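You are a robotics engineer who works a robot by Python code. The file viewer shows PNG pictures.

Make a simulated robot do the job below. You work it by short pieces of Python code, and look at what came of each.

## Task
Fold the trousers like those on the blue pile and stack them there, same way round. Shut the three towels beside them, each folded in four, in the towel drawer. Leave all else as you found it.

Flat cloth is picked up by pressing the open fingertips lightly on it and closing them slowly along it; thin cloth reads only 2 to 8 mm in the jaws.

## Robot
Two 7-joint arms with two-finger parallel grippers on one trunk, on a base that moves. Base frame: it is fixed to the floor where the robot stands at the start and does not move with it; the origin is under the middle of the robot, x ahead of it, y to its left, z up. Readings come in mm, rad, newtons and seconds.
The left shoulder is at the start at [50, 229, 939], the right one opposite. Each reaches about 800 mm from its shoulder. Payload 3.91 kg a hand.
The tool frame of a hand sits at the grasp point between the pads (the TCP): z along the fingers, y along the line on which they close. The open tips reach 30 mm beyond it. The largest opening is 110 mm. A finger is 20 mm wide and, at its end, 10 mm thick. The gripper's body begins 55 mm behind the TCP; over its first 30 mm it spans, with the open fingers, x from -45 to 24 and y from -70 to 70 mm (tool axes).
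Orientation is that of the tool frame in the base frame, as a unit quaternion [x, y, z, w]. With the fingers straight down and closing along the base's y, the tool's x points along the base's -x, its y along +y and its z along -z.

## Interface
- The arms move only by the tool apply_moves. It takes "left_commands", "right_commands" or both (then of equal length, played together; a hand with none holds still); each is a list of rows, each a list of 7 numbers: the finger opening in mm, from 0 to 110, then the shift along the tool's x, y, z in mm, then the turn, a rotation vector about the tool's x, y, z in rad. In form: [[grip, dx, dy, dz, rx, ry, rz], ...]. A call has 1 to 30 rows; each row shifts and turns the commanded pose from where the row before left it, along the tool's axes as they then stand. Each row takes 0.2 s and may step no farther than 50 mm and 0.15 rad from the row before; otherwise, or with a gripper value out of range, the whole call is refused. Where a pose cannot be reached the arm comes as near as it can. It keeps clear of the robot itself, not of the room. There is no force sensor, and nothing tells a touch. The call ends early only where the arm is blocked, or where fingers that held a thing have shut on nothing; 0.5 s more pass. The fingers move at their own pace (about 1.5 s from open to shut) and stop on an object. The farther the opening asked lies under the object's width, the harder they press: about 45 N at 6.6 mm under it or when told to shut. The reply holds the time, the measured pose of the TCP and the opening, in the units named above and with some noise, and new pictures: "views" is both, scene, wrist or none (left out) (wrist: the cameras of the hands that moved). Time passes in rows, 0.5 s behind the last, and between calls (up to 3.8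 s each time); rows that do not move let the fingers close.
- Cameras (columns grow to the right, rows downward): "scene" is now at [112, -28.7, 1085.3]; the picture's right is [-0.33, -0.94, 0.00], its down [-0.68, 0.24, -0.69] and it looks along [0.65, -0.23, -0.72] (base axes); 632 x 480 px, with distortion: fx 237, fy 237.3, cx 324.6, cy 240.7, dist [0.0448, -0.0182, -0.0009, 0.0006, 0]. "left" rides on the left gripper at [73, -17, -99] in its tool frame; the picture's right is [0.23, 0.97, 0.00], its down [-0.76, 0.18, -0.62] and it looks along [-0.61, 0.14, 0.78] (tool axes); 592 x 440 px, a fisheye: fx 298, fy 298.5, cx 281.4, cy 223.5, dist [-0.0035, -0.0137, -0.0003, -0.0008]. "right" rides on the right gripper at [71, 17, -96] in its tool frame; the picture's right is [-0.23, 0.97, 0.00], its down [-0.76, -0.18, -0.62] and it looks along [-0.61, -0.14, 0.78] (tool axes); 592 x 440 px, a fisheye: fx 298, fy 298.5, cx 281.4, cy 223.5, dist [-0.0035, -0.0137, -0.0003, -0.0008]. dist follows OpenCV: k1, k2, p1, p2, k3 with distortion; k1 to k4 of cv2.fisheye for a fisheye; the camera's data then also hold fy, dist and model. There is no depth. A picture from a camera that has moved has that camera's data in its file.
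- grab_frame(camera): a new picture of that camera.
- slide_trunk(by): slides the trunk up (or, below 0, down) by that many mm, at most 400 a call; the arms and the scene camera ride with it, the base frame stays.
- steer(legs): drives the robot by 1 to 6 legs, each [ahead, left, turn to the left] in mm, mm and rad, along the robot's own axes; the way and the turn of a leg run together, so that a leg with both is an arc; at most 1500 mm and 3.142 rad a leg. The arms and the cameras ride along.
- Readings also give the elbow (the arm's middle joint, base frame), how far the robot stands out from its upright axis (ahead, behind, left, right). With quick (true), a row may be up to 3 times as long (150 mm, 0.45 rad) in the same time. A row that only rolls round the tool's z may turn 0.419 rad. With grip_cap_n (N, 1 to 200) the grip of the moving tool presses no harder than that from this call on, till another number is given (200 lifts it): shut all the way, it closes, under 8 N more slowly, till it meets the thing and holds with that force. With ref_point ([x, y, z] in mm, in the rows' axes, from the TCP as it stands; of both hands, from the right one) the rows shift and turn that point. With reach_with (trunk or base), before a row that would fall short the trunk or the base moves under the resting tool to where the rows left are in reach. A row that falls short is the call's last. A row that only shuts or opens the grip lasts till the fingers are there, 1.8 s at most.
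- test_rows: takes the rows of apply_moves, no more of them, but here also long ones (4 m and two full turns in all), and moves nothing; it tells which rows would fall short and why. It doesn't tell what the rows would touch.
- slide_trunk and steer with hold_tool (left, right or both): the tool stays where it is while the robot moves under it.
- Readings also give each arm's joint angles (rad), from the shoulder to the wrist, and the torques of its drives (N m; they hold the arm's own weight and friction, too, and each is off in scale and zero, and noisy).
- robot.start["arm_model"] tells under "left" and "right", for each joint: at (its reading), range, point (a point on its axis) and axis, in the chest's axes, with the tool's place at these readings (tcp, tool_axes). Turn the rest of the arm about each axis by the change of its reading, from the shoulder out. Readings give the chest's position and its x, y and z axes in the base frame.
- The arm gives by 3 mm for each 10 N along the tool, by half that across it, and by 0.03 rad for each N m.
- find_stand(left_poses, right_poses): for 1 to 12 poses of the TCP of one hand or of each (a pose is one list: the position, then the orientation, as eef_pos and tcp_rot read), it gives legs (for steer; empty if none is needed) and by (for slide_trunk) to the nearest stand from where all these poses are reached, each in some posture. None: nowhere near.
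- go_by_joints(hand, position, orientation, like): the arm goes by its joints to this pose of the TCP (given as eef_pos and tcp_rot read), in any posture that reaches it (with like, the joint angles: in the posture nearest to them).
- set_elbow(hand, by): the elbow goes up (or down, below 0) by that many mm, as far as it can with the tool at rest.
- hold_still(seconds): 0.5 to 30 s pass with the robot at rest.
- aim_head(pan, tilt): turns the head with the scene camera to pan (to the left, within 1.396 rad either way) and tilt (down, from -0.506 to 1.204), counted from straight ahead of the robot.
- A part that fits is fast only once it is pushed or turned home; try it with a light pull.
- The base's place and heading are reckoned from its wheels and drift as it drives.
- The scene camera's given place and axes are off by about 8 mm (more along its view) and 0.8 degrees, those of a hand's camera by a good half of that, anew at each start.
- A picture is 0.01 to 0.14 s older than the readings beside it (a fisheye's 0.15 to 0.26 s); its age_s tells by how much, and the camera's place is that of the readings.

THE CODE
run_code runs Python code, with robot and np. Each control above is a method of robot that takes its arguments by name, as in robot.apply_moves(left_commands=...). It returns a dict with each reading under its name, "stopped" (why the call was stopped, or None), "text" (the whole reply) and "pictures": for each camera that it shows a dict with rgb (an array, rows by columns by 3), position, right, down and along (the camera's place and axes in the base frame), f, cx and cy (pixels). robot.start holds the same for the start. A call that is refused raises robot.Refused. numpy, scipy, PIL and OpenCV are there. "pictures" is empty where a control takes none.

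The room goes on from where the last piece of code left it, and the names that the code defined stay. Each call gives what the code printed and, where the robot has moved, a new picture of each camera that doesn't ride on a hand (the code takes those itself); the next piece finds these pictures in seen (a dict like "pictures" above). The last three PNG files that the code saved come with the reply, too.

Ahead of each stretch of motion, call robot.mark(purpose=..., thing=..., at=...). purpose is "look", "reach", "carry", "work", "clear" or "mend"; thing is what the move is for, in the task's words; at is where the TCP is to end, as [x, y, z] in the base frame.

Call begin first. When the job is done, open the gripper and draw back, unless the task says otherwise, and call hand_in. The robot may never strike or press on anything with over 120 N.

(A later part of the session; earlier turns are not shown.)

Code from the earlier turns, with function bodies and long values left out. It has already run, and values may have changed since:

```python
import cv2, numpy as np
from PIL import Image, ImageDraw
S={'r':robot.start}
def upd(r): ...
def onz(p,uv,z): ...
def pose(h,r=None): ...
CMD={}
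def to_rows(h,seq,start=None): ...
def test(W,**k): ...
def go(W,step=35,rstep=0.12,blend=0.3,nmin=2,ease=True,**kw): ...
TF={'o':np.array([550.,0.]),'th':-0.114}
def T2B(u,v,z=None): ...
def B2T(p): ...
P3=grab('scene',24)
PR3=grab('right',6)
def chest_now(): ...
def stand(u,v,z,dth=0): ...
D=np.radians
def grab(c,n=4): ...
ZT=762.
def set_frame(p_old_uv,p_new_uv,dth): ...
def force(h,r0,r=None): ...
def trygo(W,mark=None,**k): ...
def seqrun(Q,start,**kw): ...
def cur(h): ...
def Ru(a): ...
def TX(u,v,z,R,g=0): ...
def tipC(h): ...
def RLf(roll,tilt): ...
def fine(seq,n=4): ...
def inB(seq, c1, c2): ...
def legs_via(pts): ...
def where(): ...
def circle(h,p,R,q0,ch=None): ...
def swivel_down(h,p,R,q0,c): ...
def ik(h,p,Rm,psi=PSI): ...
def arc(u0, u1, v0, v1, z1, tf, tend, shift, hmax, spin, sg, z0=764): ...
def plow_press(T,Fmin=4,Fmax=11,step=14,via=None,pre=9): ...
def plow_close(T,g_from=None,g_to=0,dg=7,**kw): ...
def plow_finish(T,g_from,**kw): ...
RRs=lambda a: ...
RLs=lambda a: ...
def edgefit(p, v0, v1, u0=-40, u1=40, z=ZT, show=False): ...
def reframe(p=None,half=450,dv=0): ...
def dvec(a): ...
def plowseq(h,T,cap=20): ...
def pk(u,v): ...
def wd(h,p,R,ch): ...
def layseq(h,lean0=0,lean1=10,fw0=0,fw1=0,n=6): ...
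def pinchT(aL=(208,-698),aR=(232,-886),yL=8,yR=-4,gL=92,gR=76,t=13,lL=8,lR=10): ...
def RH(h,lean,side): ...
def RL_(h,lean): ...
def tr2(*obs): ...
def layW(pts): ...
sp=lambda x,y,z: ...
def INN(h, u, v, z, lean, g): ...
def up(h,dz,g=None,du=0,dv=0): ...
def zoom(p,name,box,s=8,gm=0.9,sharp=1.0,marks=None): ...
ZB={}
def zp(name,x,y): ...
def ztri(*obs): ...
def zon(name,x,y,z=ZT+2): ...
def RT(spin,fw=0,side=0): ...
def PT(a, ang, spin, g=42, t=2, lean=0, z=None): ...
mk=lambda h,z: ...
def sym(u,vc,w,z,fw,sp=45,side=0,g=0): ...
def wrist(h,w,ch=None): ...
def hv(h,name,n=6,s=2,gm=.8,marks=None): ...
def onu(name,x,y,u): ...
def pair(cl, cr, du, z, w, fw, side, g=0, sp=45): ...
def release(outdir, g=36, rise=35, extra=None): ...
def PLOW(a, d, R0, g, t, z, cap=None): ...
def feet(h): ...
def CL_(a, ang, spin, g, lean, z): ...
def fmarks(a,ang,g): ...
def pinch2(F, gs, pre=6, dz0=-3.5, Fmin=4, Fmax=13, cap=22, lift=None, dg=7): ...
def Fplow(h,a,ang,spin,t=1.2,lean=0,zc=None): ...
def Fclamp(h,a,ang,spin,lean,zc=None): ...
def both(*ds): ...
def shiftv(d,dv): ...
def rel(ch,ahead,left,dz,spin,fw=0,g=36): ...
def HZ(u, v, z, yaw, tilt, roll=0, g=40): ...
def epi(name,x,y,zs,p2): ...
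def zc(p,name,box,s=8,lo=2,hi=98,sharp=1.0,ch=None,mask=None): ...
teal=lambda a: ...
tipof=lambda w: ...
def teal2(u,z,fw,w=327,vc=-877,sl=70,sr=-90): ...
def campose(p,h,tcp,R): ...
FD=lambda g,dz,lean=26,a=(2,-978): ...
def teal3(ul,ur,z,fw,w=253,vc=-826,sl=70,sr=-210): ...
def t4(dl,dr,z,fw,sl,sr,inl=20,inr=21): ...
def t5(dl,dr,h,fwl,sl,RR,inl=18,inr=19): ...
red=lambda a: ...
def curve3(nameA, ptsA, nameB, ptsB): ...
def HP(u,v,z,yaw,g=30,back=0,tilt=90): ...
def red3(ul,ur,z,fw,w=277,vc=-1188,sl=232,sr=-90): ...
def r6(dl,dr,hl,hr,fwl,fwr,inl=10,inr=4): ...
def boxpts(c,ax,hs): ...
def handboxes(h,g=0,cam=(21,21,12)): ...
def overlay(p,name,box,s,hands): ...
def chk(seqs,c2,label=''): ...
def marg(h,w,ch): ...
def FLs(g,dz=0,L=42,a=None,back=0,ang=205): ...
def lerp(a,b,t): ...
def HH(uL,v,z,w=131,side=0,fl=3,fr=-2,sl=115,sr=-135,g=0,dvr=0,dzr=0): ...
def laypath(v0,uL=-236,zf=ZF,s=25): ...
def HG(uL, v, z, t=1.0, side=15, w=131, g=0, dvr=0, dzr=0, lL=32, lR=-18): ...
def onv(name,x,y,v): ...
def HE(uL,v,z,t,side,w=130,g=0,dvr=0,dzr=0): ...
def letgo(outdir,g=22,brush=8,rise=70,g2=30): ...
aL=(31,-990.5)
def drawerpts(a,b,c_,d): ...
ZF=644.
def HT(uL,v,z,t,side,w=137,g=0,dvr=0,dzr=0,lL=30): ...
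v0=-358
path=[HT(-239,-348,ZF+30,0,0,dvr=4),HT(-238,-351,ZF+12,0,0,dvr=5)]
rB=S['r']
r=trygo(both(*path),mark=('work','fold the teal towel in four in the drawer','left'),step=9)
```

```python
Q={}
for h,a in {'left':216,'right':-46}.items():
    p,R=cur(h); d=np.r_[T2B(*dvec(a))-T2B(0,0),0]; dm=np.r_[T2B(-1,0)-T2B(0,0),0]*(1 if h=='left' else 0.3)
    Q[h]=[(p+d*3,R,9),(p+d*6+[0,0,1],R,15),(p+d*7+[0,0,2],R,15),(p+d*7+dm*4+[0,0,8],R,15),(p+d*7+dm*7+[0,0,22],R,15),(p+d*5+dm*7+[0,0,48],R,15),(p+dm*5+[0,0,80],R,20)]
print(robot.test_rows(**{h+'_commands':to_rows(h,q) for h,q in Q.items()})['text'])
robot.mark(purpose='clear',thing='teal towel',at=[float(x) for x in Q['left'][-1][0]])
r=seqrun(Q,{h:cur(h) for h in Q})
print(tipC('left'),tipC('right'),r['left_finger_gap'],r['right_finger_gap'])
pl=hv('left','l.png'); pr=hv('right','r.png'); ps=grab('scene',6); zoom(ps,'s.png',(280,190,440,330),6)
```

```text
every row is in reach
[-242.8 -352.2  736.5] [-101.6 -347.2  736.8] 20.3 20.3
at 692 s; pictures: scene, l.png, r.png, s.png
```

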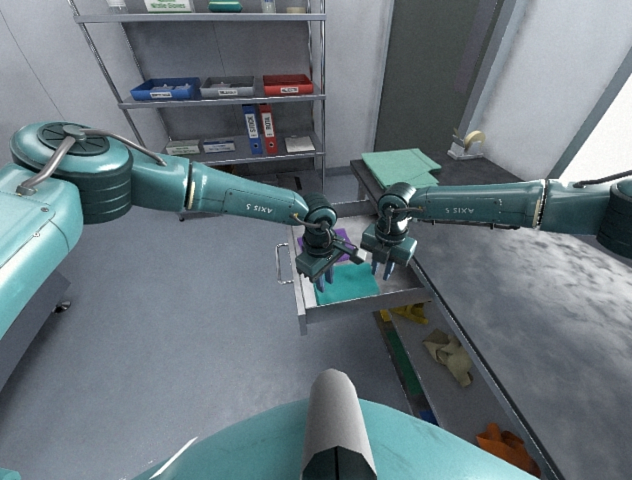

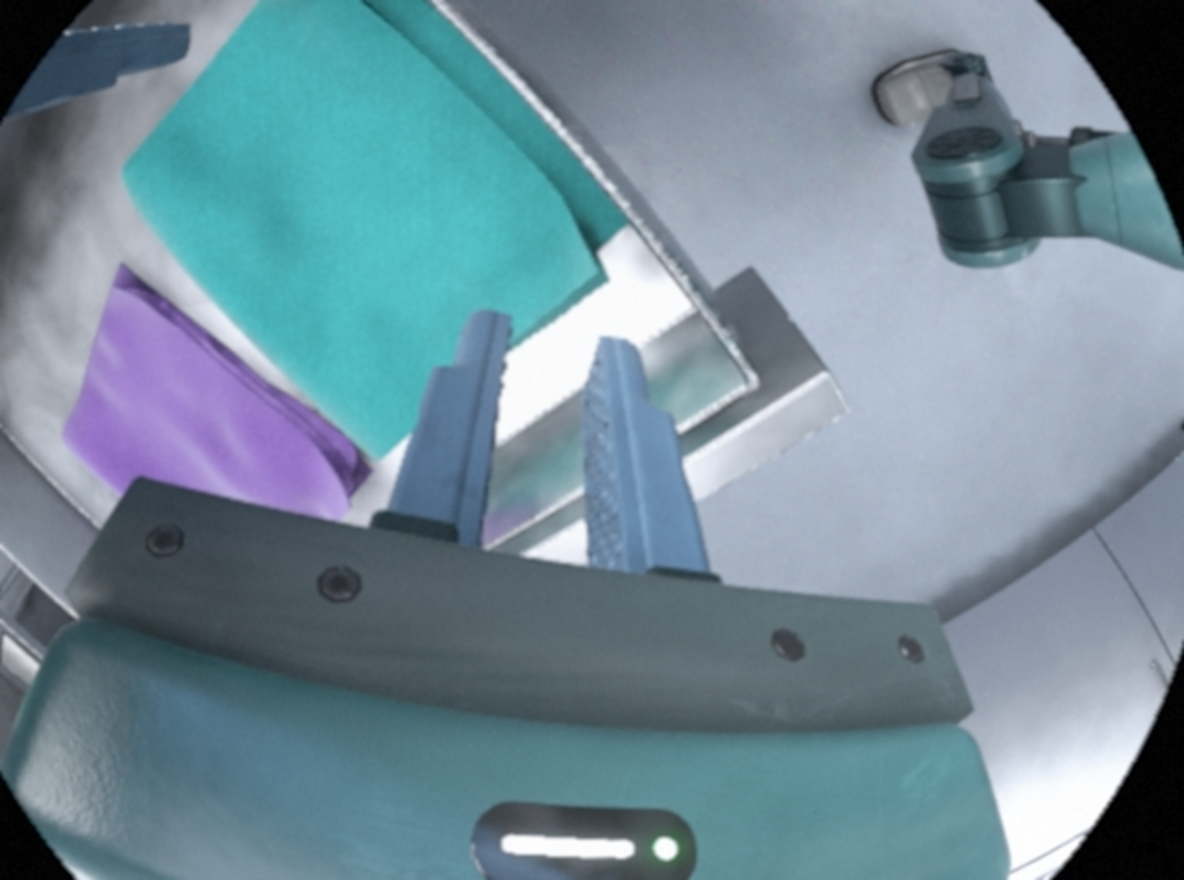

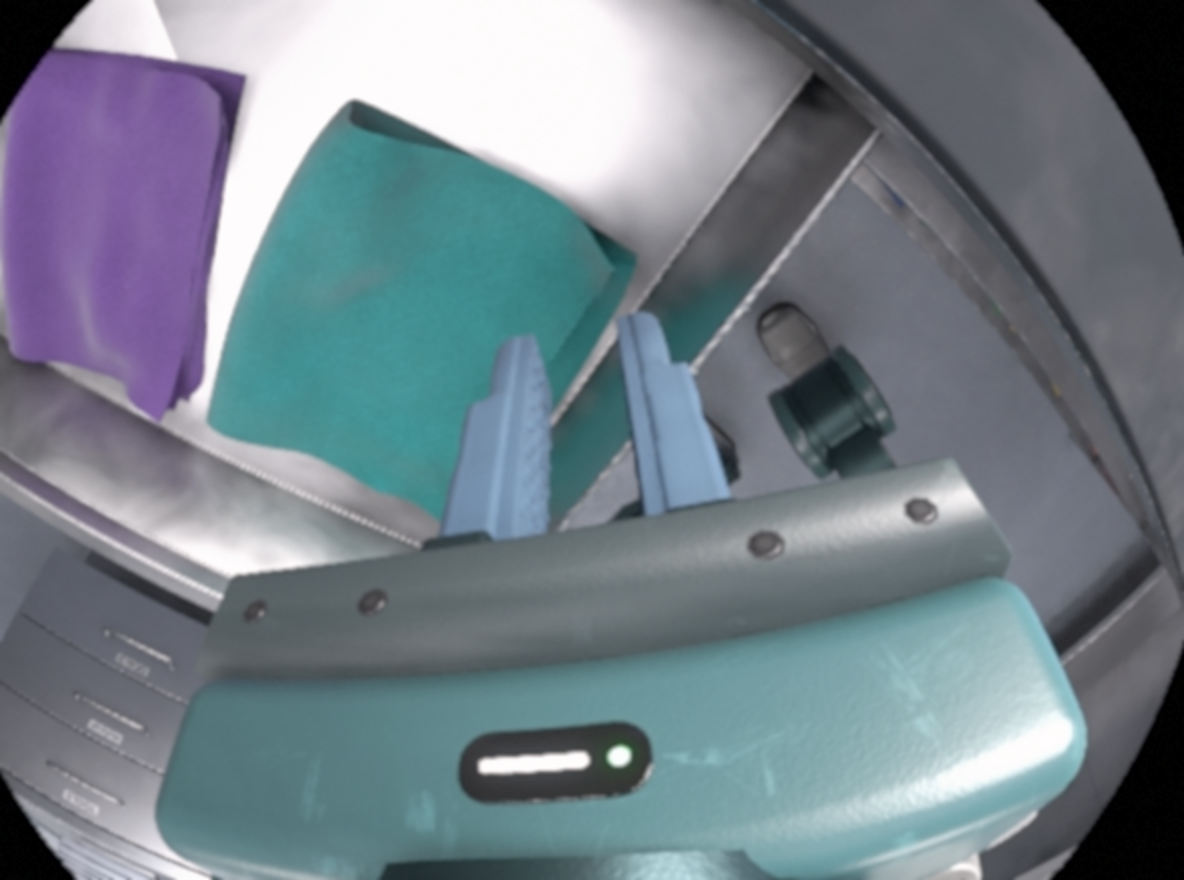

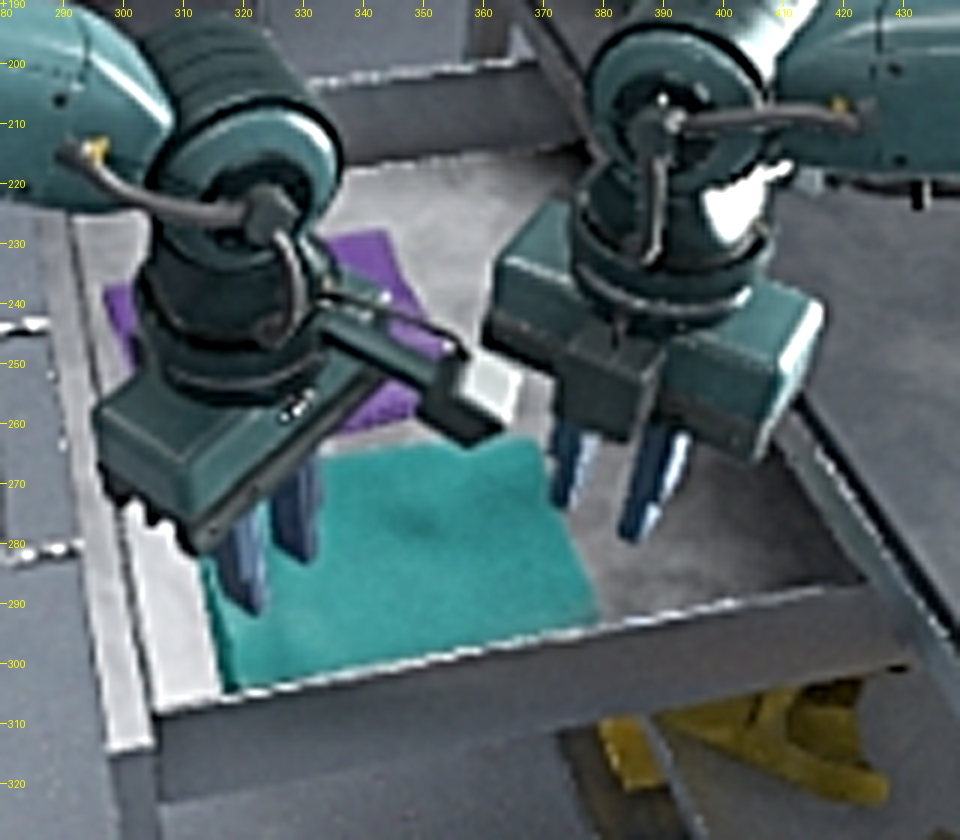

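```python
print('teal',[zon('l.png',x,y,650) for x,y in ((607,278),(380,457),(123,175),(628,226),(365,2))],[zon('r.png',x,y,652) for x,y in ((354,99),(637,256),(614,266),(208,420))])
print('start',B2T(np.array([0,0.])),np.degrees(-TF['th']))
import PIL
keys=[k for k,v in globals().items() if isinstance(v,dict) and 'rgb' in v and 'position' in v]
for k in keys:
    p=globals()[k]; o=B2T(np.array(p['position'])); d=B2T(np.array(p['position'])+100*np.array(p['along']))-o
    print(k,p['rgb'].shape,o.round(),d.round())
Image.fromarray(robot.start['pictures']['scene']['rgb']).resize((1264,960)).save('a.png')
```

```text
teal [array([-257.6, -360.9,  650. ]), array([-258. , -224.8,  650. ]), array([ -71.6, -237.1,  650. ]), array([-246.2, -379.9,  650. ]), array([-116.1, -365.4,  650. ])] [array([ -85.4, -244.8,  652. ]), array([ -90.1, -368.6,  652. ]), array([ -98.3, -363.2,  652. ]), array([-261.3, -224.4,  652. ])]
start [-670.90561345 -141.37227161] 13.871338741294599
P1 (480, 632, 3) [-563. -178. 1391.] [ 64. -35. -68.]
PL1 (440, 592, 3) [-304.   -6. 1293.] [ 56.  28. -78.]
PR1 (440, 592, 3) [-234. -326. 1212.] [ 62.   2. -78.]
s0 (480, 632, 3) [-555. -142. 1085.] [ 69.  -6. -72.]
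P2 (480, 632, 3) [-563. -178. 1390.] [ 64. -36. -68.]
P3 (480, 632, 3) [ -262. -1333.  1382.] [ 66.   1. -75.]
PL3 (440, 592, 3) [-263. -940. 1059.] [ 59.  21. -78.]
PR3 (440, 592, 3) [ -176. -1702.  1057.] [ 62.  -7. -78.]
PR4 (440, 592, 3) [   35. -1350.   838.] [ 89. -43.  17.]
q2 (440, 592, 3) [ -67. -791. 1223.] [ 10.  62. -78.]
ps (480, 632, 3) [-314. -699. 1212.] [ 15.  72. -68.]
PR5 (440, 592, 3) [  133. -1855.   824.] [ 37.  70. -61.]
PL5 (440, 592, 3) [-262. -940. 1059.] [ 59.  21. -78.]
P5 (480, 632, 3) [ -262. -1333.  1162.] [ 66.   1. -75.]
P6 (480, 632, 3) [-226. -865. 1264.] [ 73.   8. -68.]
PL (440, 592, 3) [ -64. -263.  880.] [ 10. -70. -70.]
PR (440, 592, 3) [  46. -686.  898.] [-36.  52. -78.]
pl (440, 592, 3) [-197. -403.  869.] [-42.  40. -82.]
pr (440, 592, 3) [ -38. -305.  872.] [-53. -31. -79.]
q1 (440, 592, 3) [ -12. -649. 1226.] [-22. -55. -81.]
q3 (440, 592, 3) [ -35. -965. 1232.] [ -4. -60. -80.]
at 692 s; pictures: a.png
```

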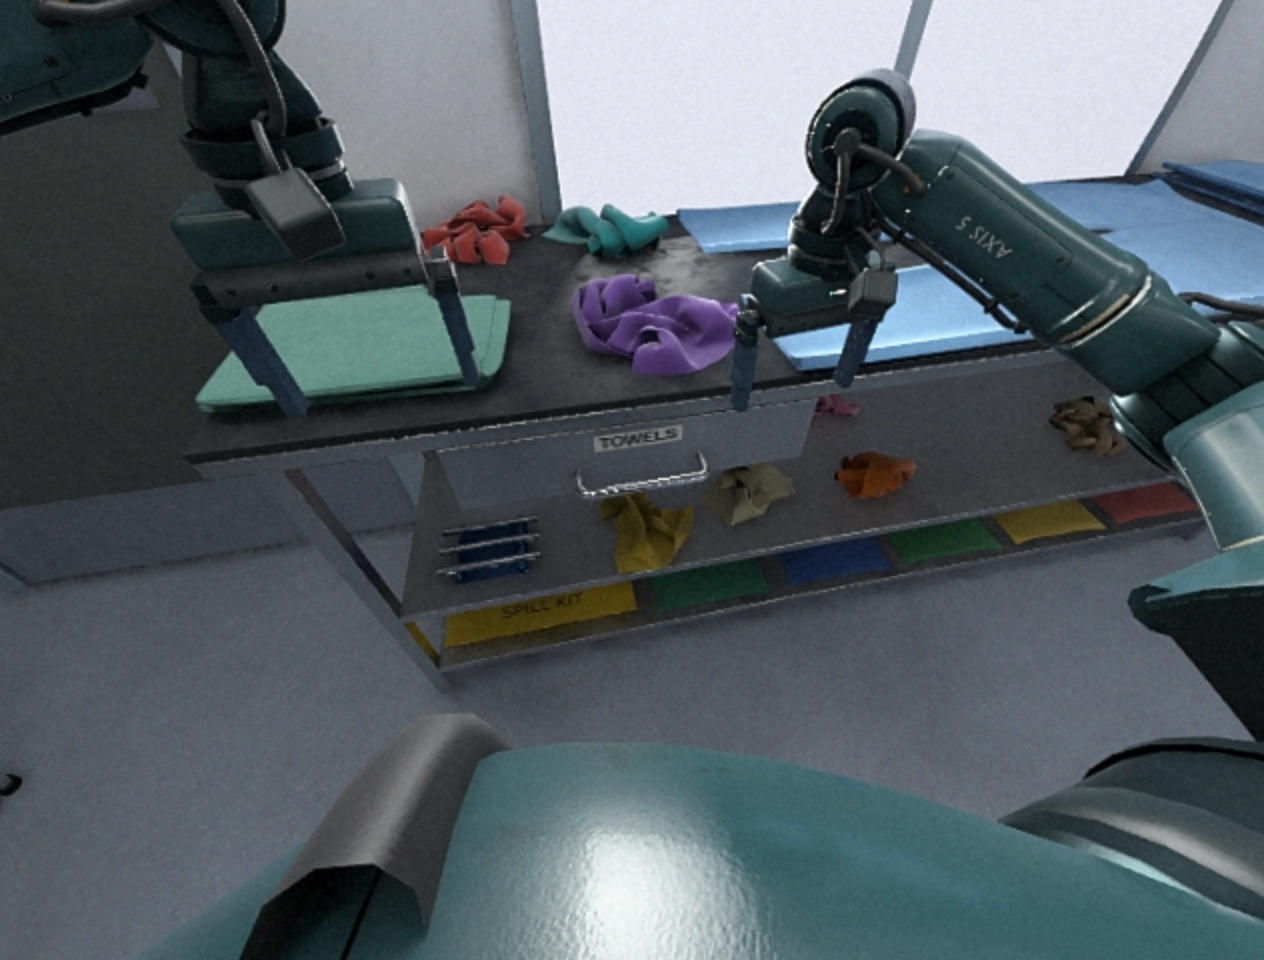

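```python
for k,n in (('P3','a.png'),('PR3','b.png'),('q3','c.png')):
    p=globals()[k]; Image.fromarray((255*(p['rgb']/255.)**.8).astype(np.uint8)).resize((int(p['rgb'].shape[1]*1.7),int(p['rgb'].shape[0]*1.7))).save(n)
```

```text
at 692 s; pictures: a.png, b.png, c.png
```

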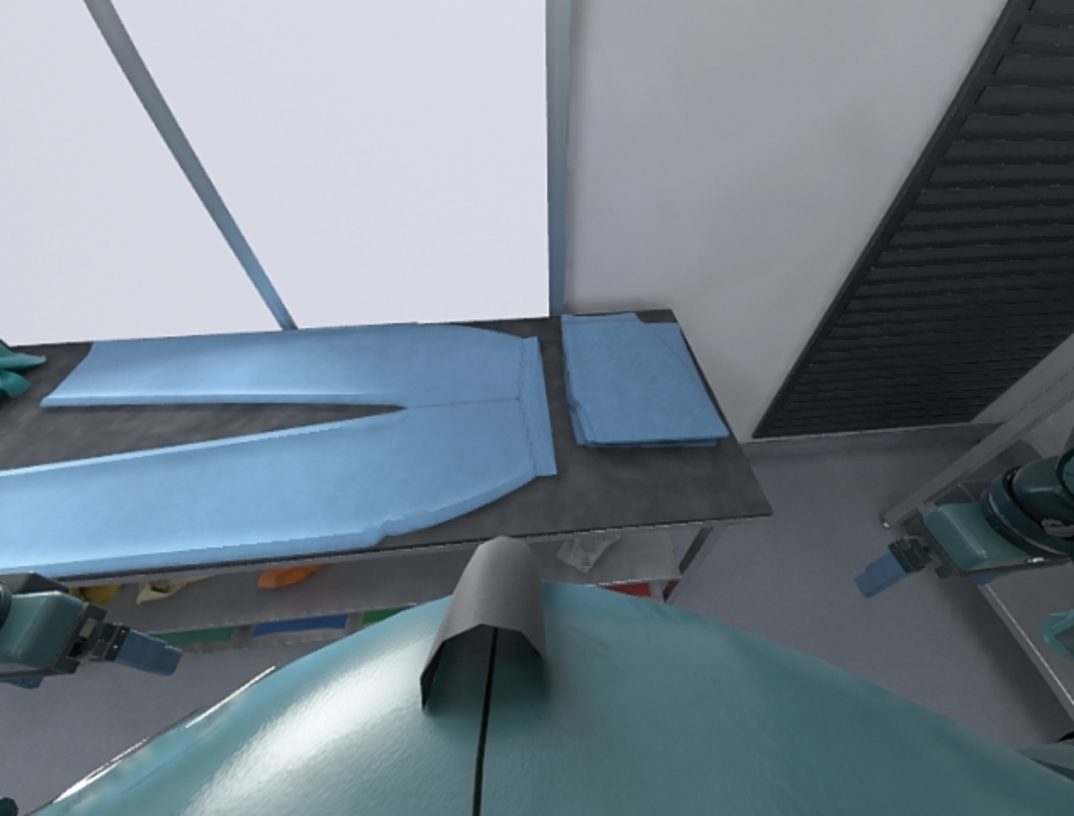

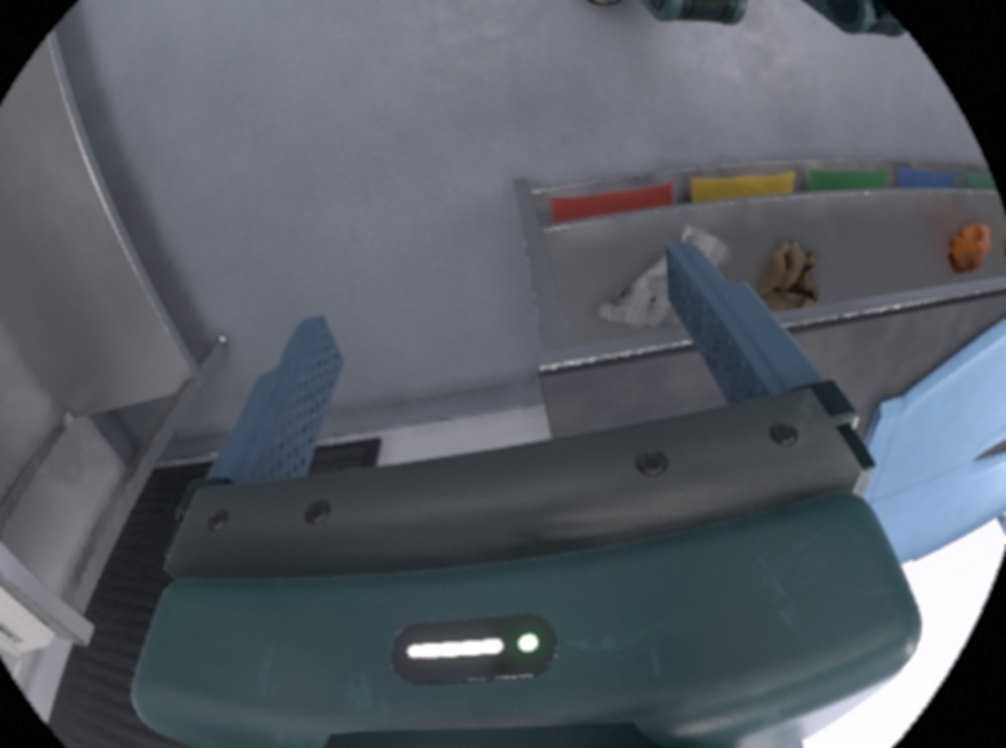

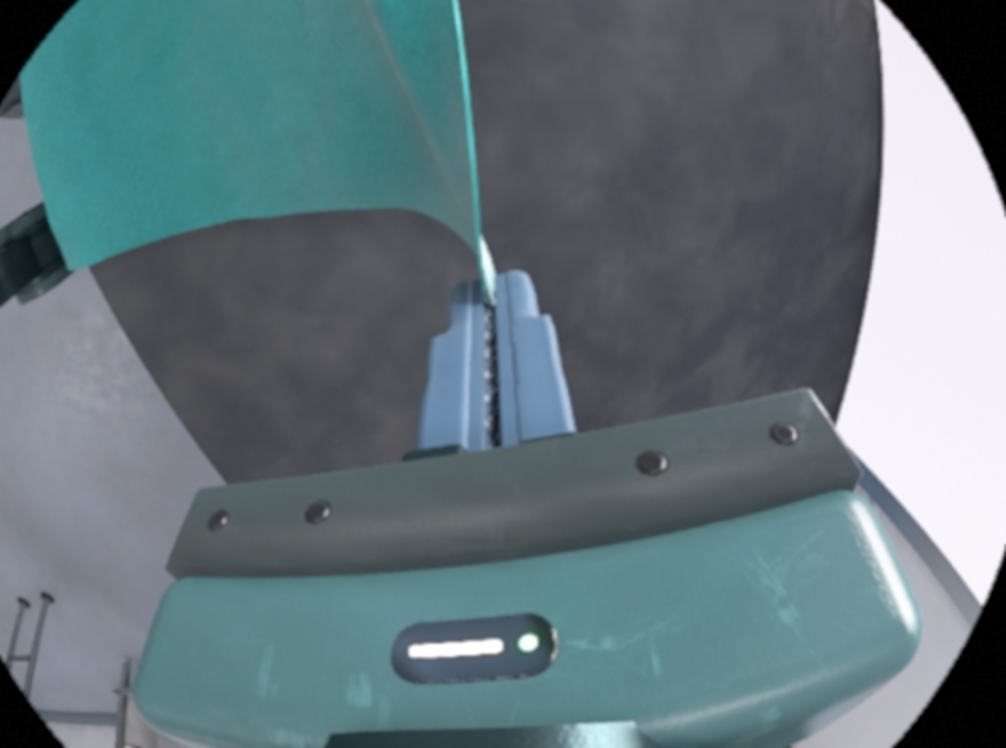

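```python
print('other table foot',B2T(onz(PR3,(222/1.7,341/1.7),0))[0].round(),B2T(onz(P3,(886/1.7,524/1.7),0))[0].round())
print('its shelf edge',[B2T(onz(PR3,(x/1.7,y/1.7),150))[0].round() for x,y in ((190,368),(100,180),(50,40))])
print('our corner',B2T(onz(P3,(772/1.7,513/1.7),ZT))[0].round())
def FLs(g,dz=0,L=30,a=None,back=0,ang=208):
    p,R,g=CL_(a or aL,ang,ang-90,g,L,764.0+dz); return (p-R.apply([0,0,back]),R,g)
aL=(3,-1344); aR=(145,-1336); FRp=Fplow('right',aR,-45,-135,t=2.4)
for hd,vv in ((45,-1610),(48,-1630),(50,-1645)):
    c=stand(-345,vv,1069,D(hd)); print(hd,vv,[round(float(x),2) for x in (marg('left',FLs(36,0,back=80),c),marg('left',FLs(36),c),marg('left',FLs(0,0,6),c),marg('right',FRp(38,0),c))])
```

```text
other table foot [  442. -2485.     0.] [  416. -2522.     0.]
its shelf edge [array([  418., -2507.,   150.]), array([ -107., -2541.,   150.]), array([ -488., -2590.,   150.])]
our corner [   58. -1693.   762.]
45 -1610 [0.6, 0.55, 0.51, 0.73]
48 -1630 [0.62, 0.56, 0.48, 0.71]
50 -1645 [0.63, 0.56, 0.46, 0.71]
at 692 s; pictures: none, as the robot has not moved
```

```python
cP=stand(-345,-1622,1069,D(47)); c1=chest_now()
pre={'left':inB([FLs(36,0,back=85)],c1,cP)[0],'right':inB([FRp(40,85)],c1,cP)[0]}
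print({h:B2T(tipof(w)).round() for h,w in pre.items()})
mid={h:up(h,62,30,du=(-5 if h=='left' else 8),dv=-10) for h in pre}
r=trygo(both(mid,pre),mark=('reach','red towel','left'),step=36,rstep=0.12)
if r:
    robot.mark(purpose='reach',thing='red towel',at=[float(x) for x in FLs(36,0,back=85)[0]])
    r=upd(robot.steer(legs=legs_via([(-358,-1220,62),(-347,-1630,47)]))); print(r['stopped'],where())
    for h in ('left','right'): CMD[h]=pose(h)
    print(tipC('left'),tipC('right'))
    pl=hv('left','l.png'); pr=hv('right','r.png'); ps=grab('scene',6); zoom(ps,'s.png',(240,150,520,400),4)
    print(edgefit(ps,-1680,0))
```

```text
{'left': array([-215., -450.,  826.]), 'right': array([ -48., -325.,  847.])}
8 rows: every row is in reach
left pos [ 358.4 -421.1  852.9] err [ 0.7 -1.2  1. ] rot err 0.004 gap 35.5 q [1.979, 0.068, -2.073, 2.103, -2.026, 1.054, 0.314]
right pos [ 562.6 -329.1  877.8] err [ 1.2 -0.5  0.4] rot err 0.008 gap 39.4 q [1.686, 0.6, -1.758, 1.388, -1.422, 1.442, 0.796]
None [ -350.2 -1617.6    47.2  1068.9]
[  -55.2 -1367.4   826.7] [  152.4 -1345.2   847.5]
(np.float64(-6.8589743589743595), np.float64(-1528.0), np.float64(0.006895242914979758), 39, 210)
at 699 s; pictures: scene, l.png, r.png, s.png
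```

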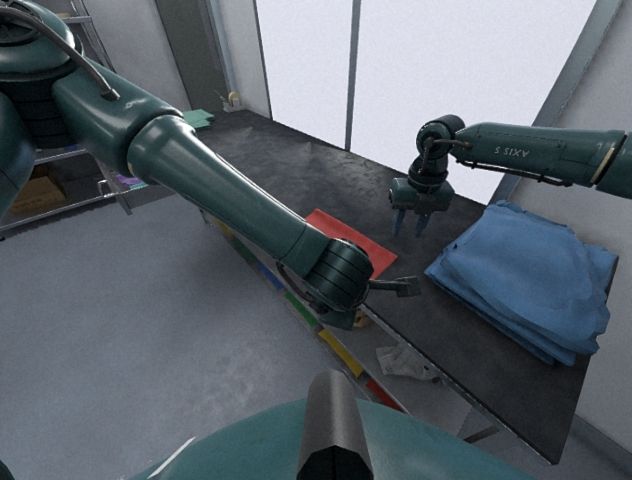

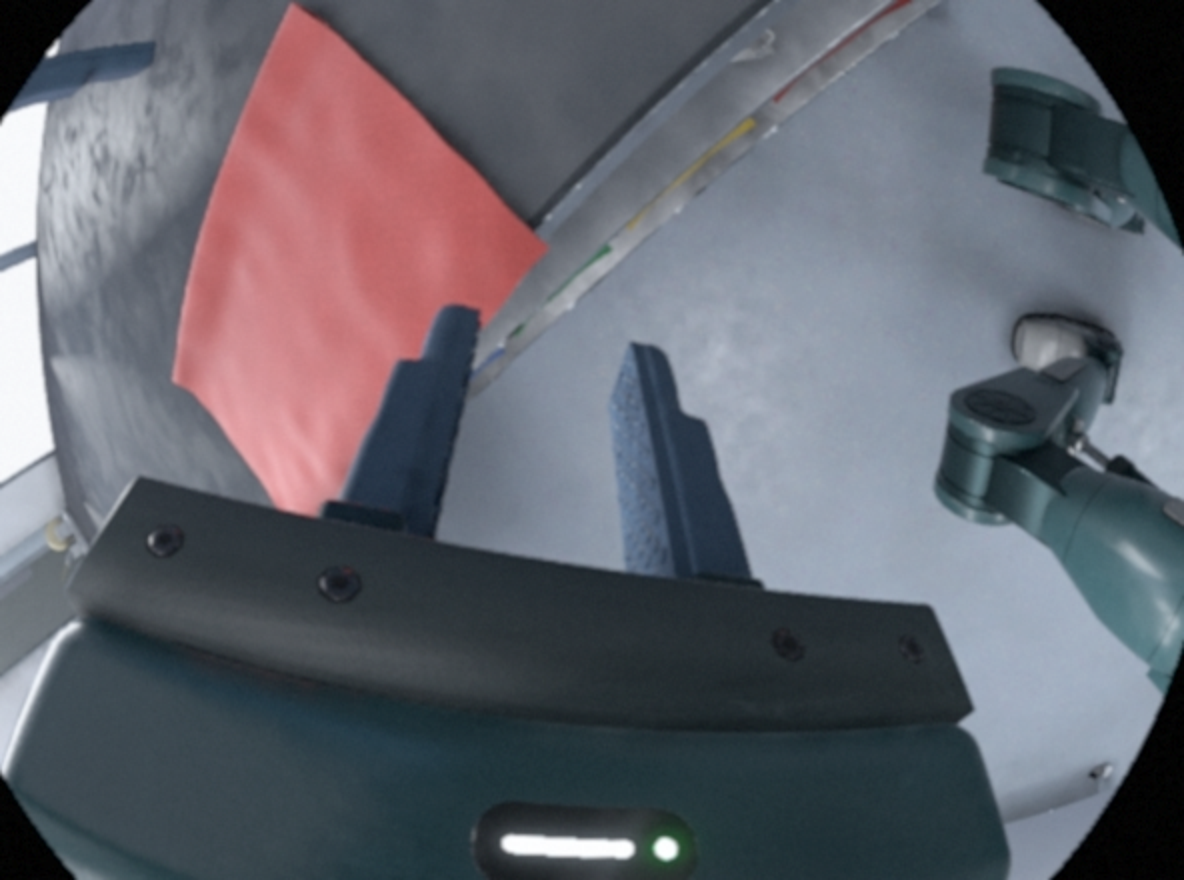

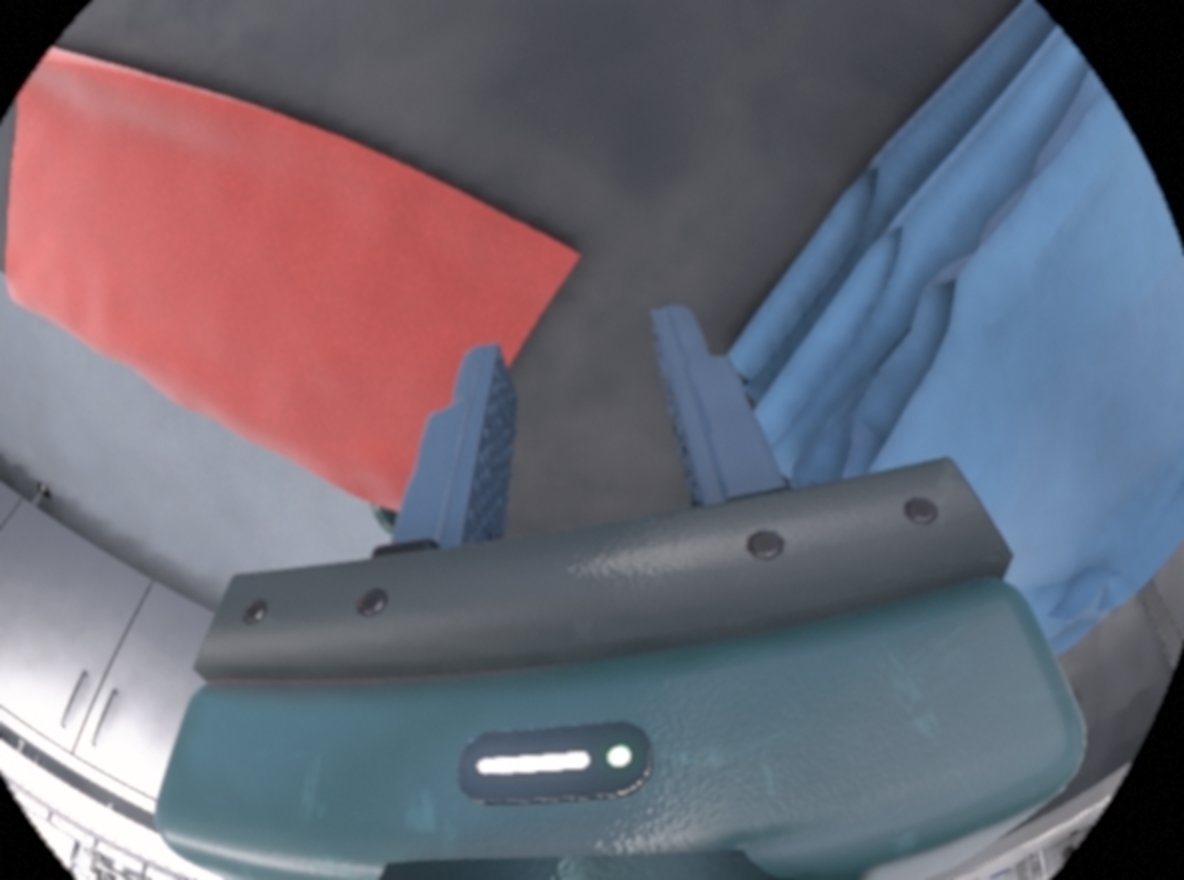

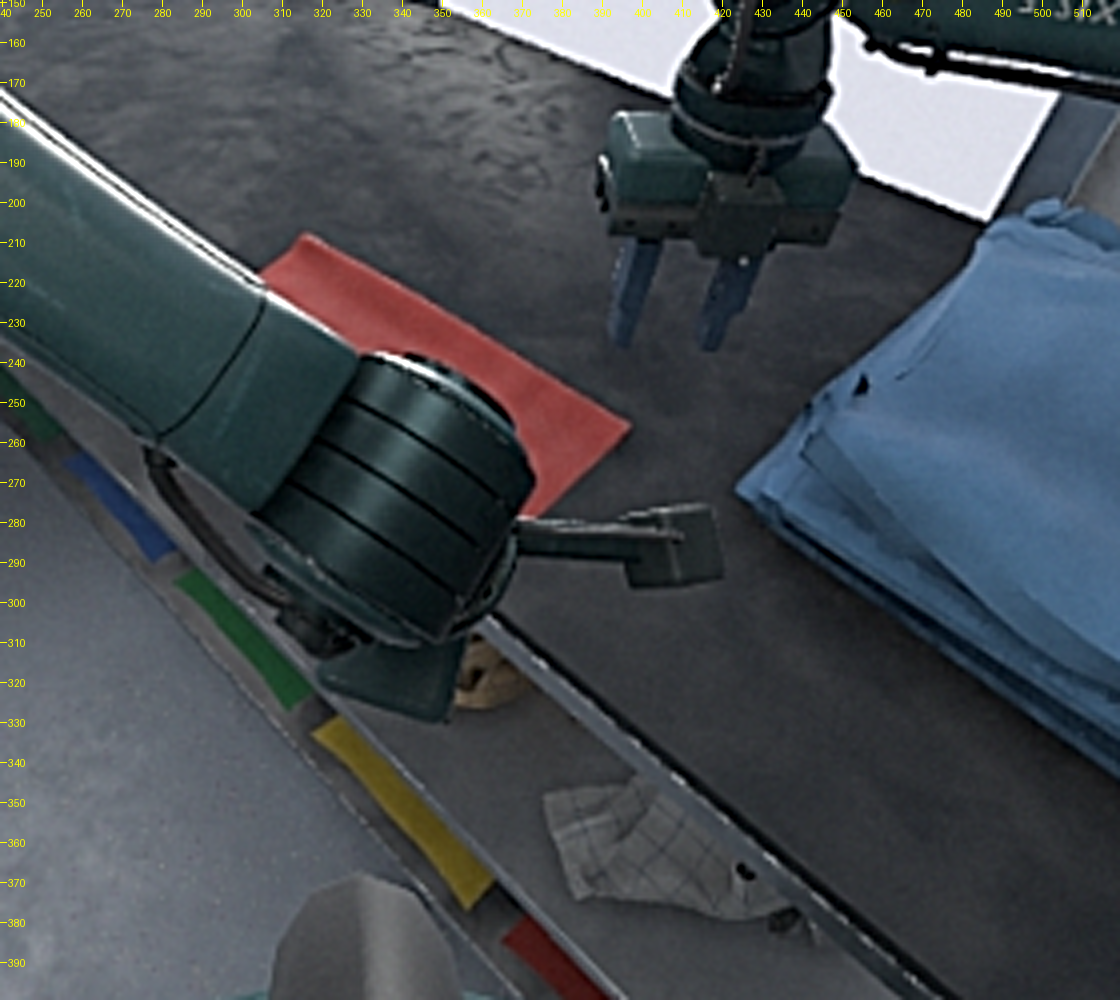

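```python
print('edge L',zon('l.png',529,225,ZT),zon('l.png',640,112,ZT),zon('l.png',765,0,ZT))
c,vm,k,n,N=edgefit(ps,-1680,0); set_frame((c+0.5,vm),(0,vm),-np.arctan(k)*0.5)
print('edge L',zon('l.png',529,225,ZT),zon('l.png',640,112,ZT),zon('l.png',765,0,ZT))
for z in (756,760,764): print(z,zon('l.png',549,247,z))
print('end edge at table edge',zon('l.png',529,225,764),zon('l.png',470,163,765),'side',zon('l.png',485,325,760))
print('fold end',ztri(('l.png',293,4),('r.png',581,256),('s.png',631,426)))
print('pile corner',ztri(('r.png',727,353),('s.png',736,490)),zon('r.png',870,160,765))
zc(pl,'a.png',(230,80,300,150),12)
```

```text
edge L [   -6.4 -1351.9   762. ] [   -7.3 -1410.3   762. ] [   -8.2 -1465.3   762. ]
edge L [-6.0000e-01 -1.3519e+03  7.6200e+02] [-1.4000e+00 -1.4103e+03  7.6200e+02] [   -2.  -1465.3   762. ]
756 [  -10.2 -1348.9   756. ]
760 [  -11.2 -1351.2   760. ]
764 [  -12.3 -1353.4   764. ]
end edge at table edge [-1.300e+00 -1.353e+03  7.640e+02] [   32.2 -1352.1   765. ] side [  -13.9 -1305.3   760. ]
fold end (array([  159.2, -1343.9,   772.3]), [[-1.6, 1.8], [0.9, -0.2], [0.4, 0.6]])
pile corner (array([  158.4, -1414.8,   774.9]), [[1.2, 0.2], [-0.4, -0.0]]) [  255.7 -1412.2   765. ]
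at 699 s; pictures: a.png
```

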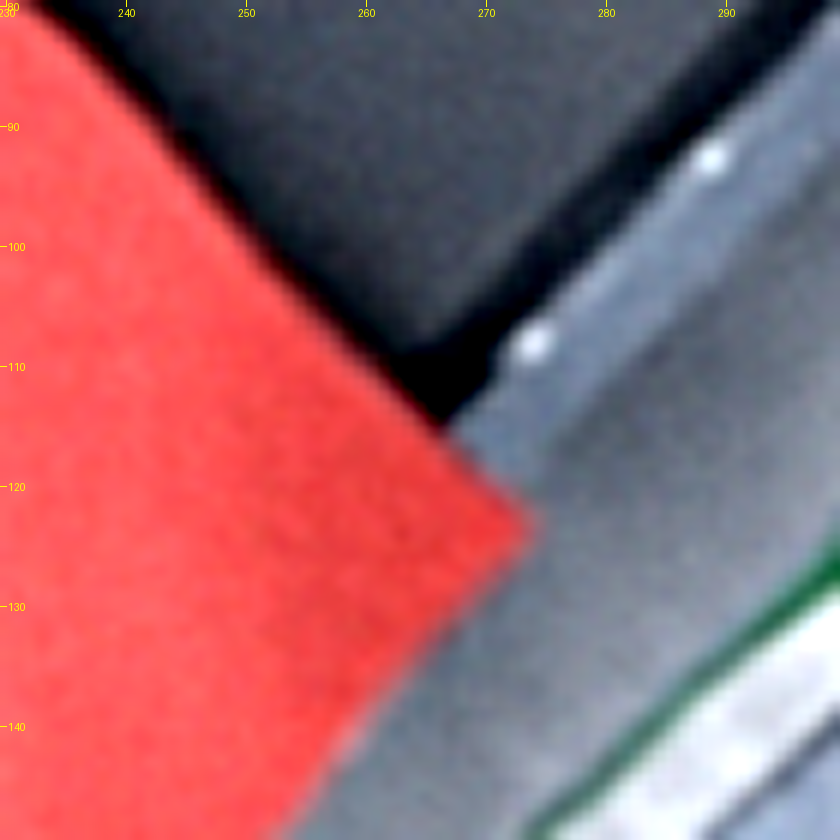

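```python
print([zon('a.png',x,y,ZT) for x,y in ((430,320),(600,140),(735,0))],zon('a.png',542,522,763))
aL=(4.5,-1344); aR=(144,-1330)
def FLs(g,dz=0,L=30,a=None,back=0,ang=205):
    p,R,g=CL_(a or aL,ang,ang-90,g,L,764.0+dz); return (p-R.apply([0,0,back]),R,g)
FRp=Fplow('right',aR,-45,-135,t=2.4)
r=trygo({'left':[FLs(34,4,back=35),FLs(34,4)],'right':[FRp(36,40),FRp(36,6)]},mark=('reach','red towel','left'),step=25)
ZB['l0.png']=ZB['a.png']
pl=hv('left','l.png',marks=[(*aL,764)]); pr=hv('right','r.png'); zc(pl,'a.png',(225,130,325,220),9)
```

```text
[array([    1.6, -1355.9,   762. ]), array([    1.4, -1372.1,   762. ]), array([ 1.2000e+00, -1.3841e+03,  7.6200e+02])] [  -12.4 -1353.3   763. ]
5 rows: every row is in reach
left pos [  333.1 -1332.9   785.7] err [0.5 0.9 0.2] rot err 0.002 gap 35.5 q [1.817, 0.005, -2.192, 1.885, -2.159, 0.925, 0.227]
right pos [  510.4 -1364.4   801.2] err [-0.1  0.6  0.1] rot err 0.003 gap 36.3 q [1.553, 0.572, -1.796, 1.351, -1.501, 1.309, 0.81]
at 701 s; pictures: scene, l.png, r.png, a.png
```

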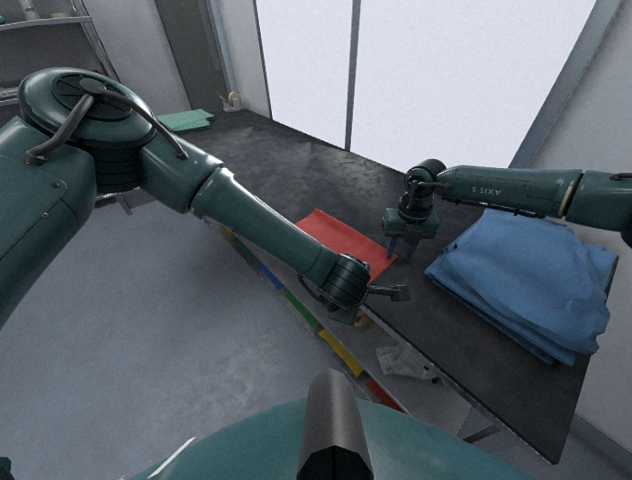

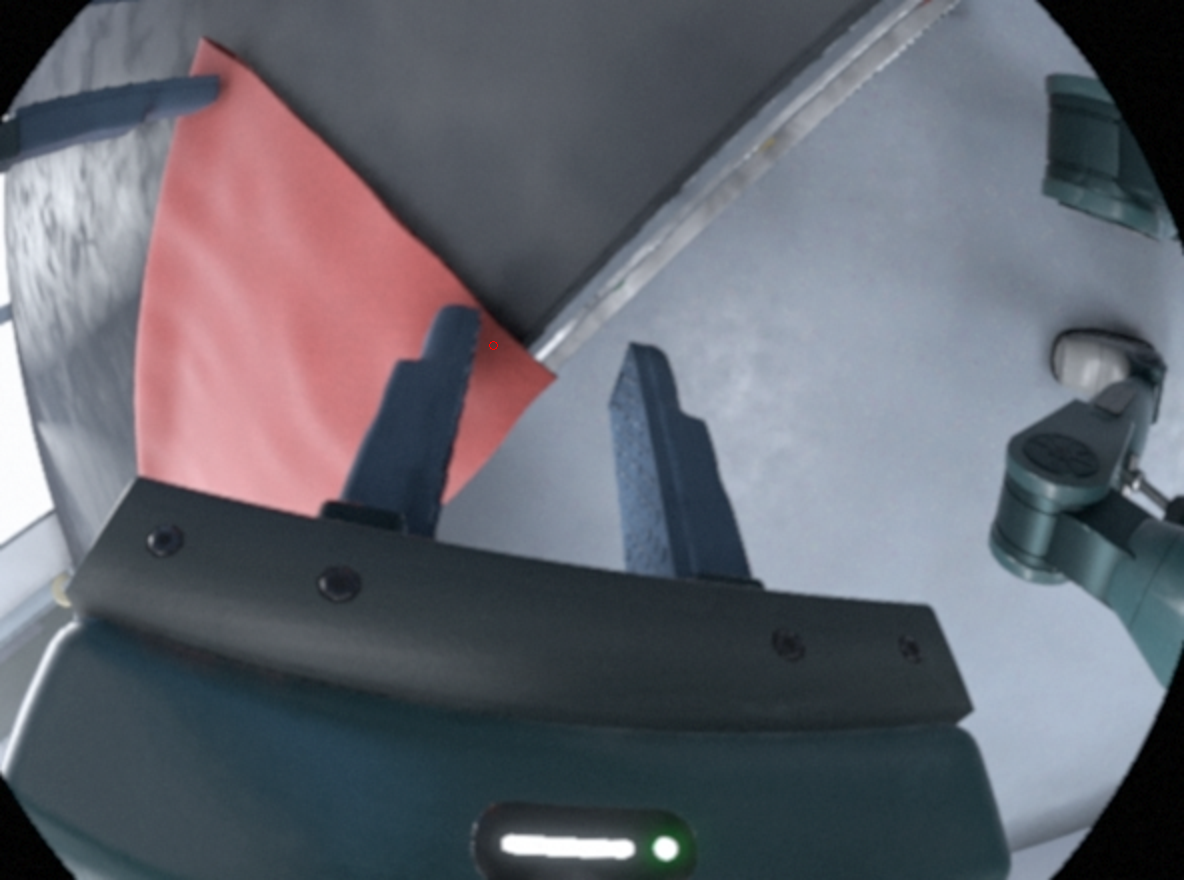

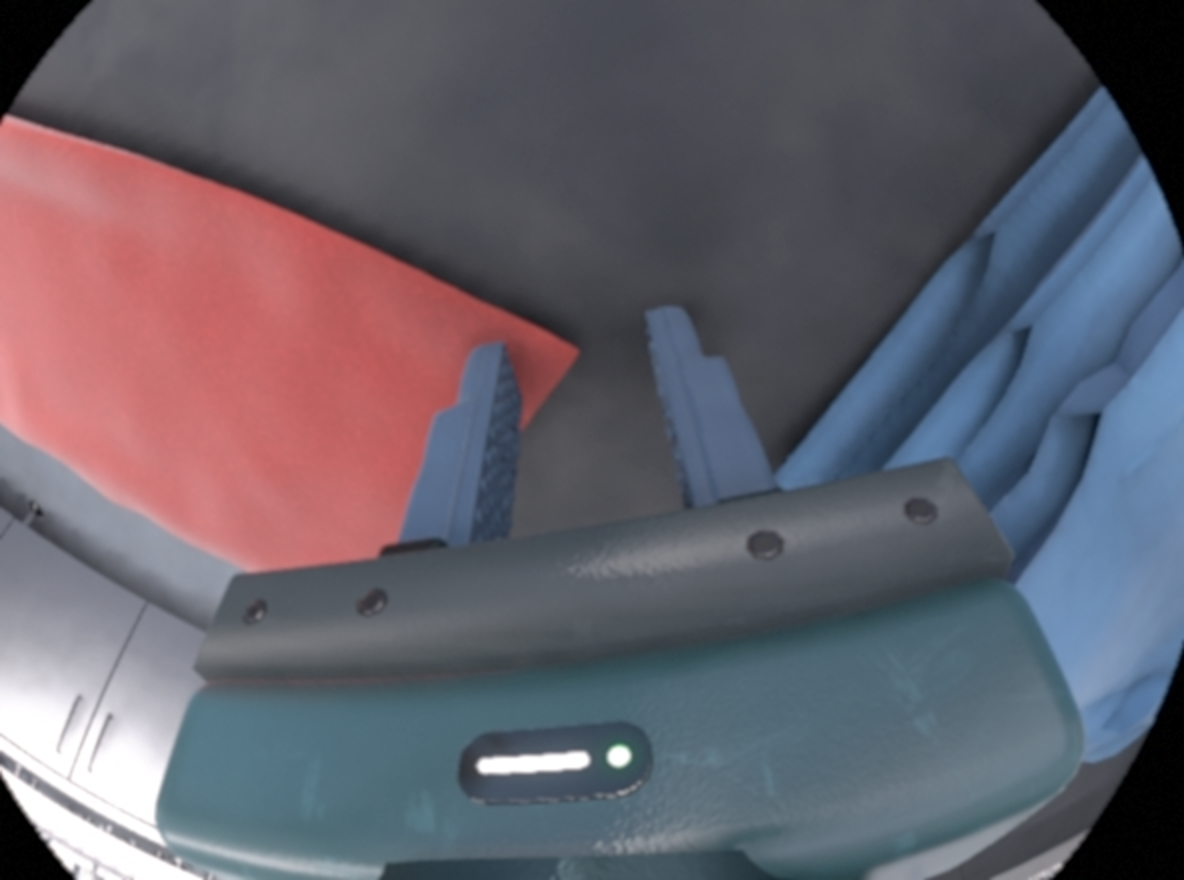

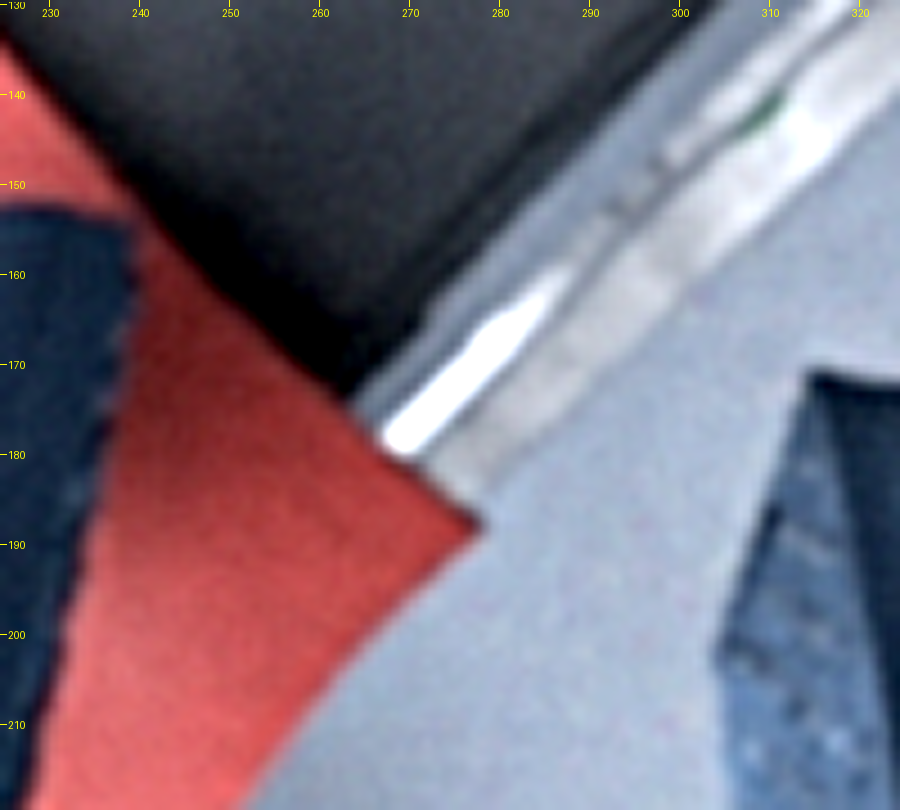

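```python
print(ztri(('l0.png',542,522),('a.png',484,528)),[zon('a.png',x,y,ZT) for x,y in ((400,265),(560,105))])
r0=S['r']
go({'left':[FLs(33,-3)],'right':[FRp(35,-3.5)]},nmin=2,ease=False,verbose=False)
for h in ('left','right'): print(h,np.round(pose(h)[0]-CMD[h][0],1),force(h,r0))
dzR=-3.5 if force('right',r0)[2]>=3.5 else -5.5
QL=[FLs(g,-3) for g in (27,21,14)]; QR=[FRp(g,dzR) for g in (28,21,14)]
r=seqrun({'left':QL,'right':QR},{h:cur(h) for h in ('left','right')},grip_cap_n=22)
for h in ('left','right'): print(h,np.round(pose(h)[0]-CMD[h][0],1),force(h,r0),r[h+'_finger_gap'])
pl=hv('left','l.png'); pr=hv('right','r.png'); zc(pl,'a.png',(235,135,315,215),11)
```

```text
(array([  -13.1, -1355.3,   767.3]), [[-0.7, -0.0], [1.1, -0.0]]) [array([ 8.0000e-01, -1.3582e+03,  7.6200e+02]), array([ 2.0000e-01, -1.3719e+03,  7.6200e+02])]
left [0.3 0.8 3.2] [ 1.1 -0.1  6. ]
right [-0.2  0.2  4.1] [-0.7 -1.9  7.8]
left [0.4 0.7 3.1] [-0.6  1.4  7.7] 14.4
right [-0.3  1.2  4.2] [-0.2  0.1  8.5] 13.3
at 703 s; pictures: scene, l.png, r.png, a.png
```

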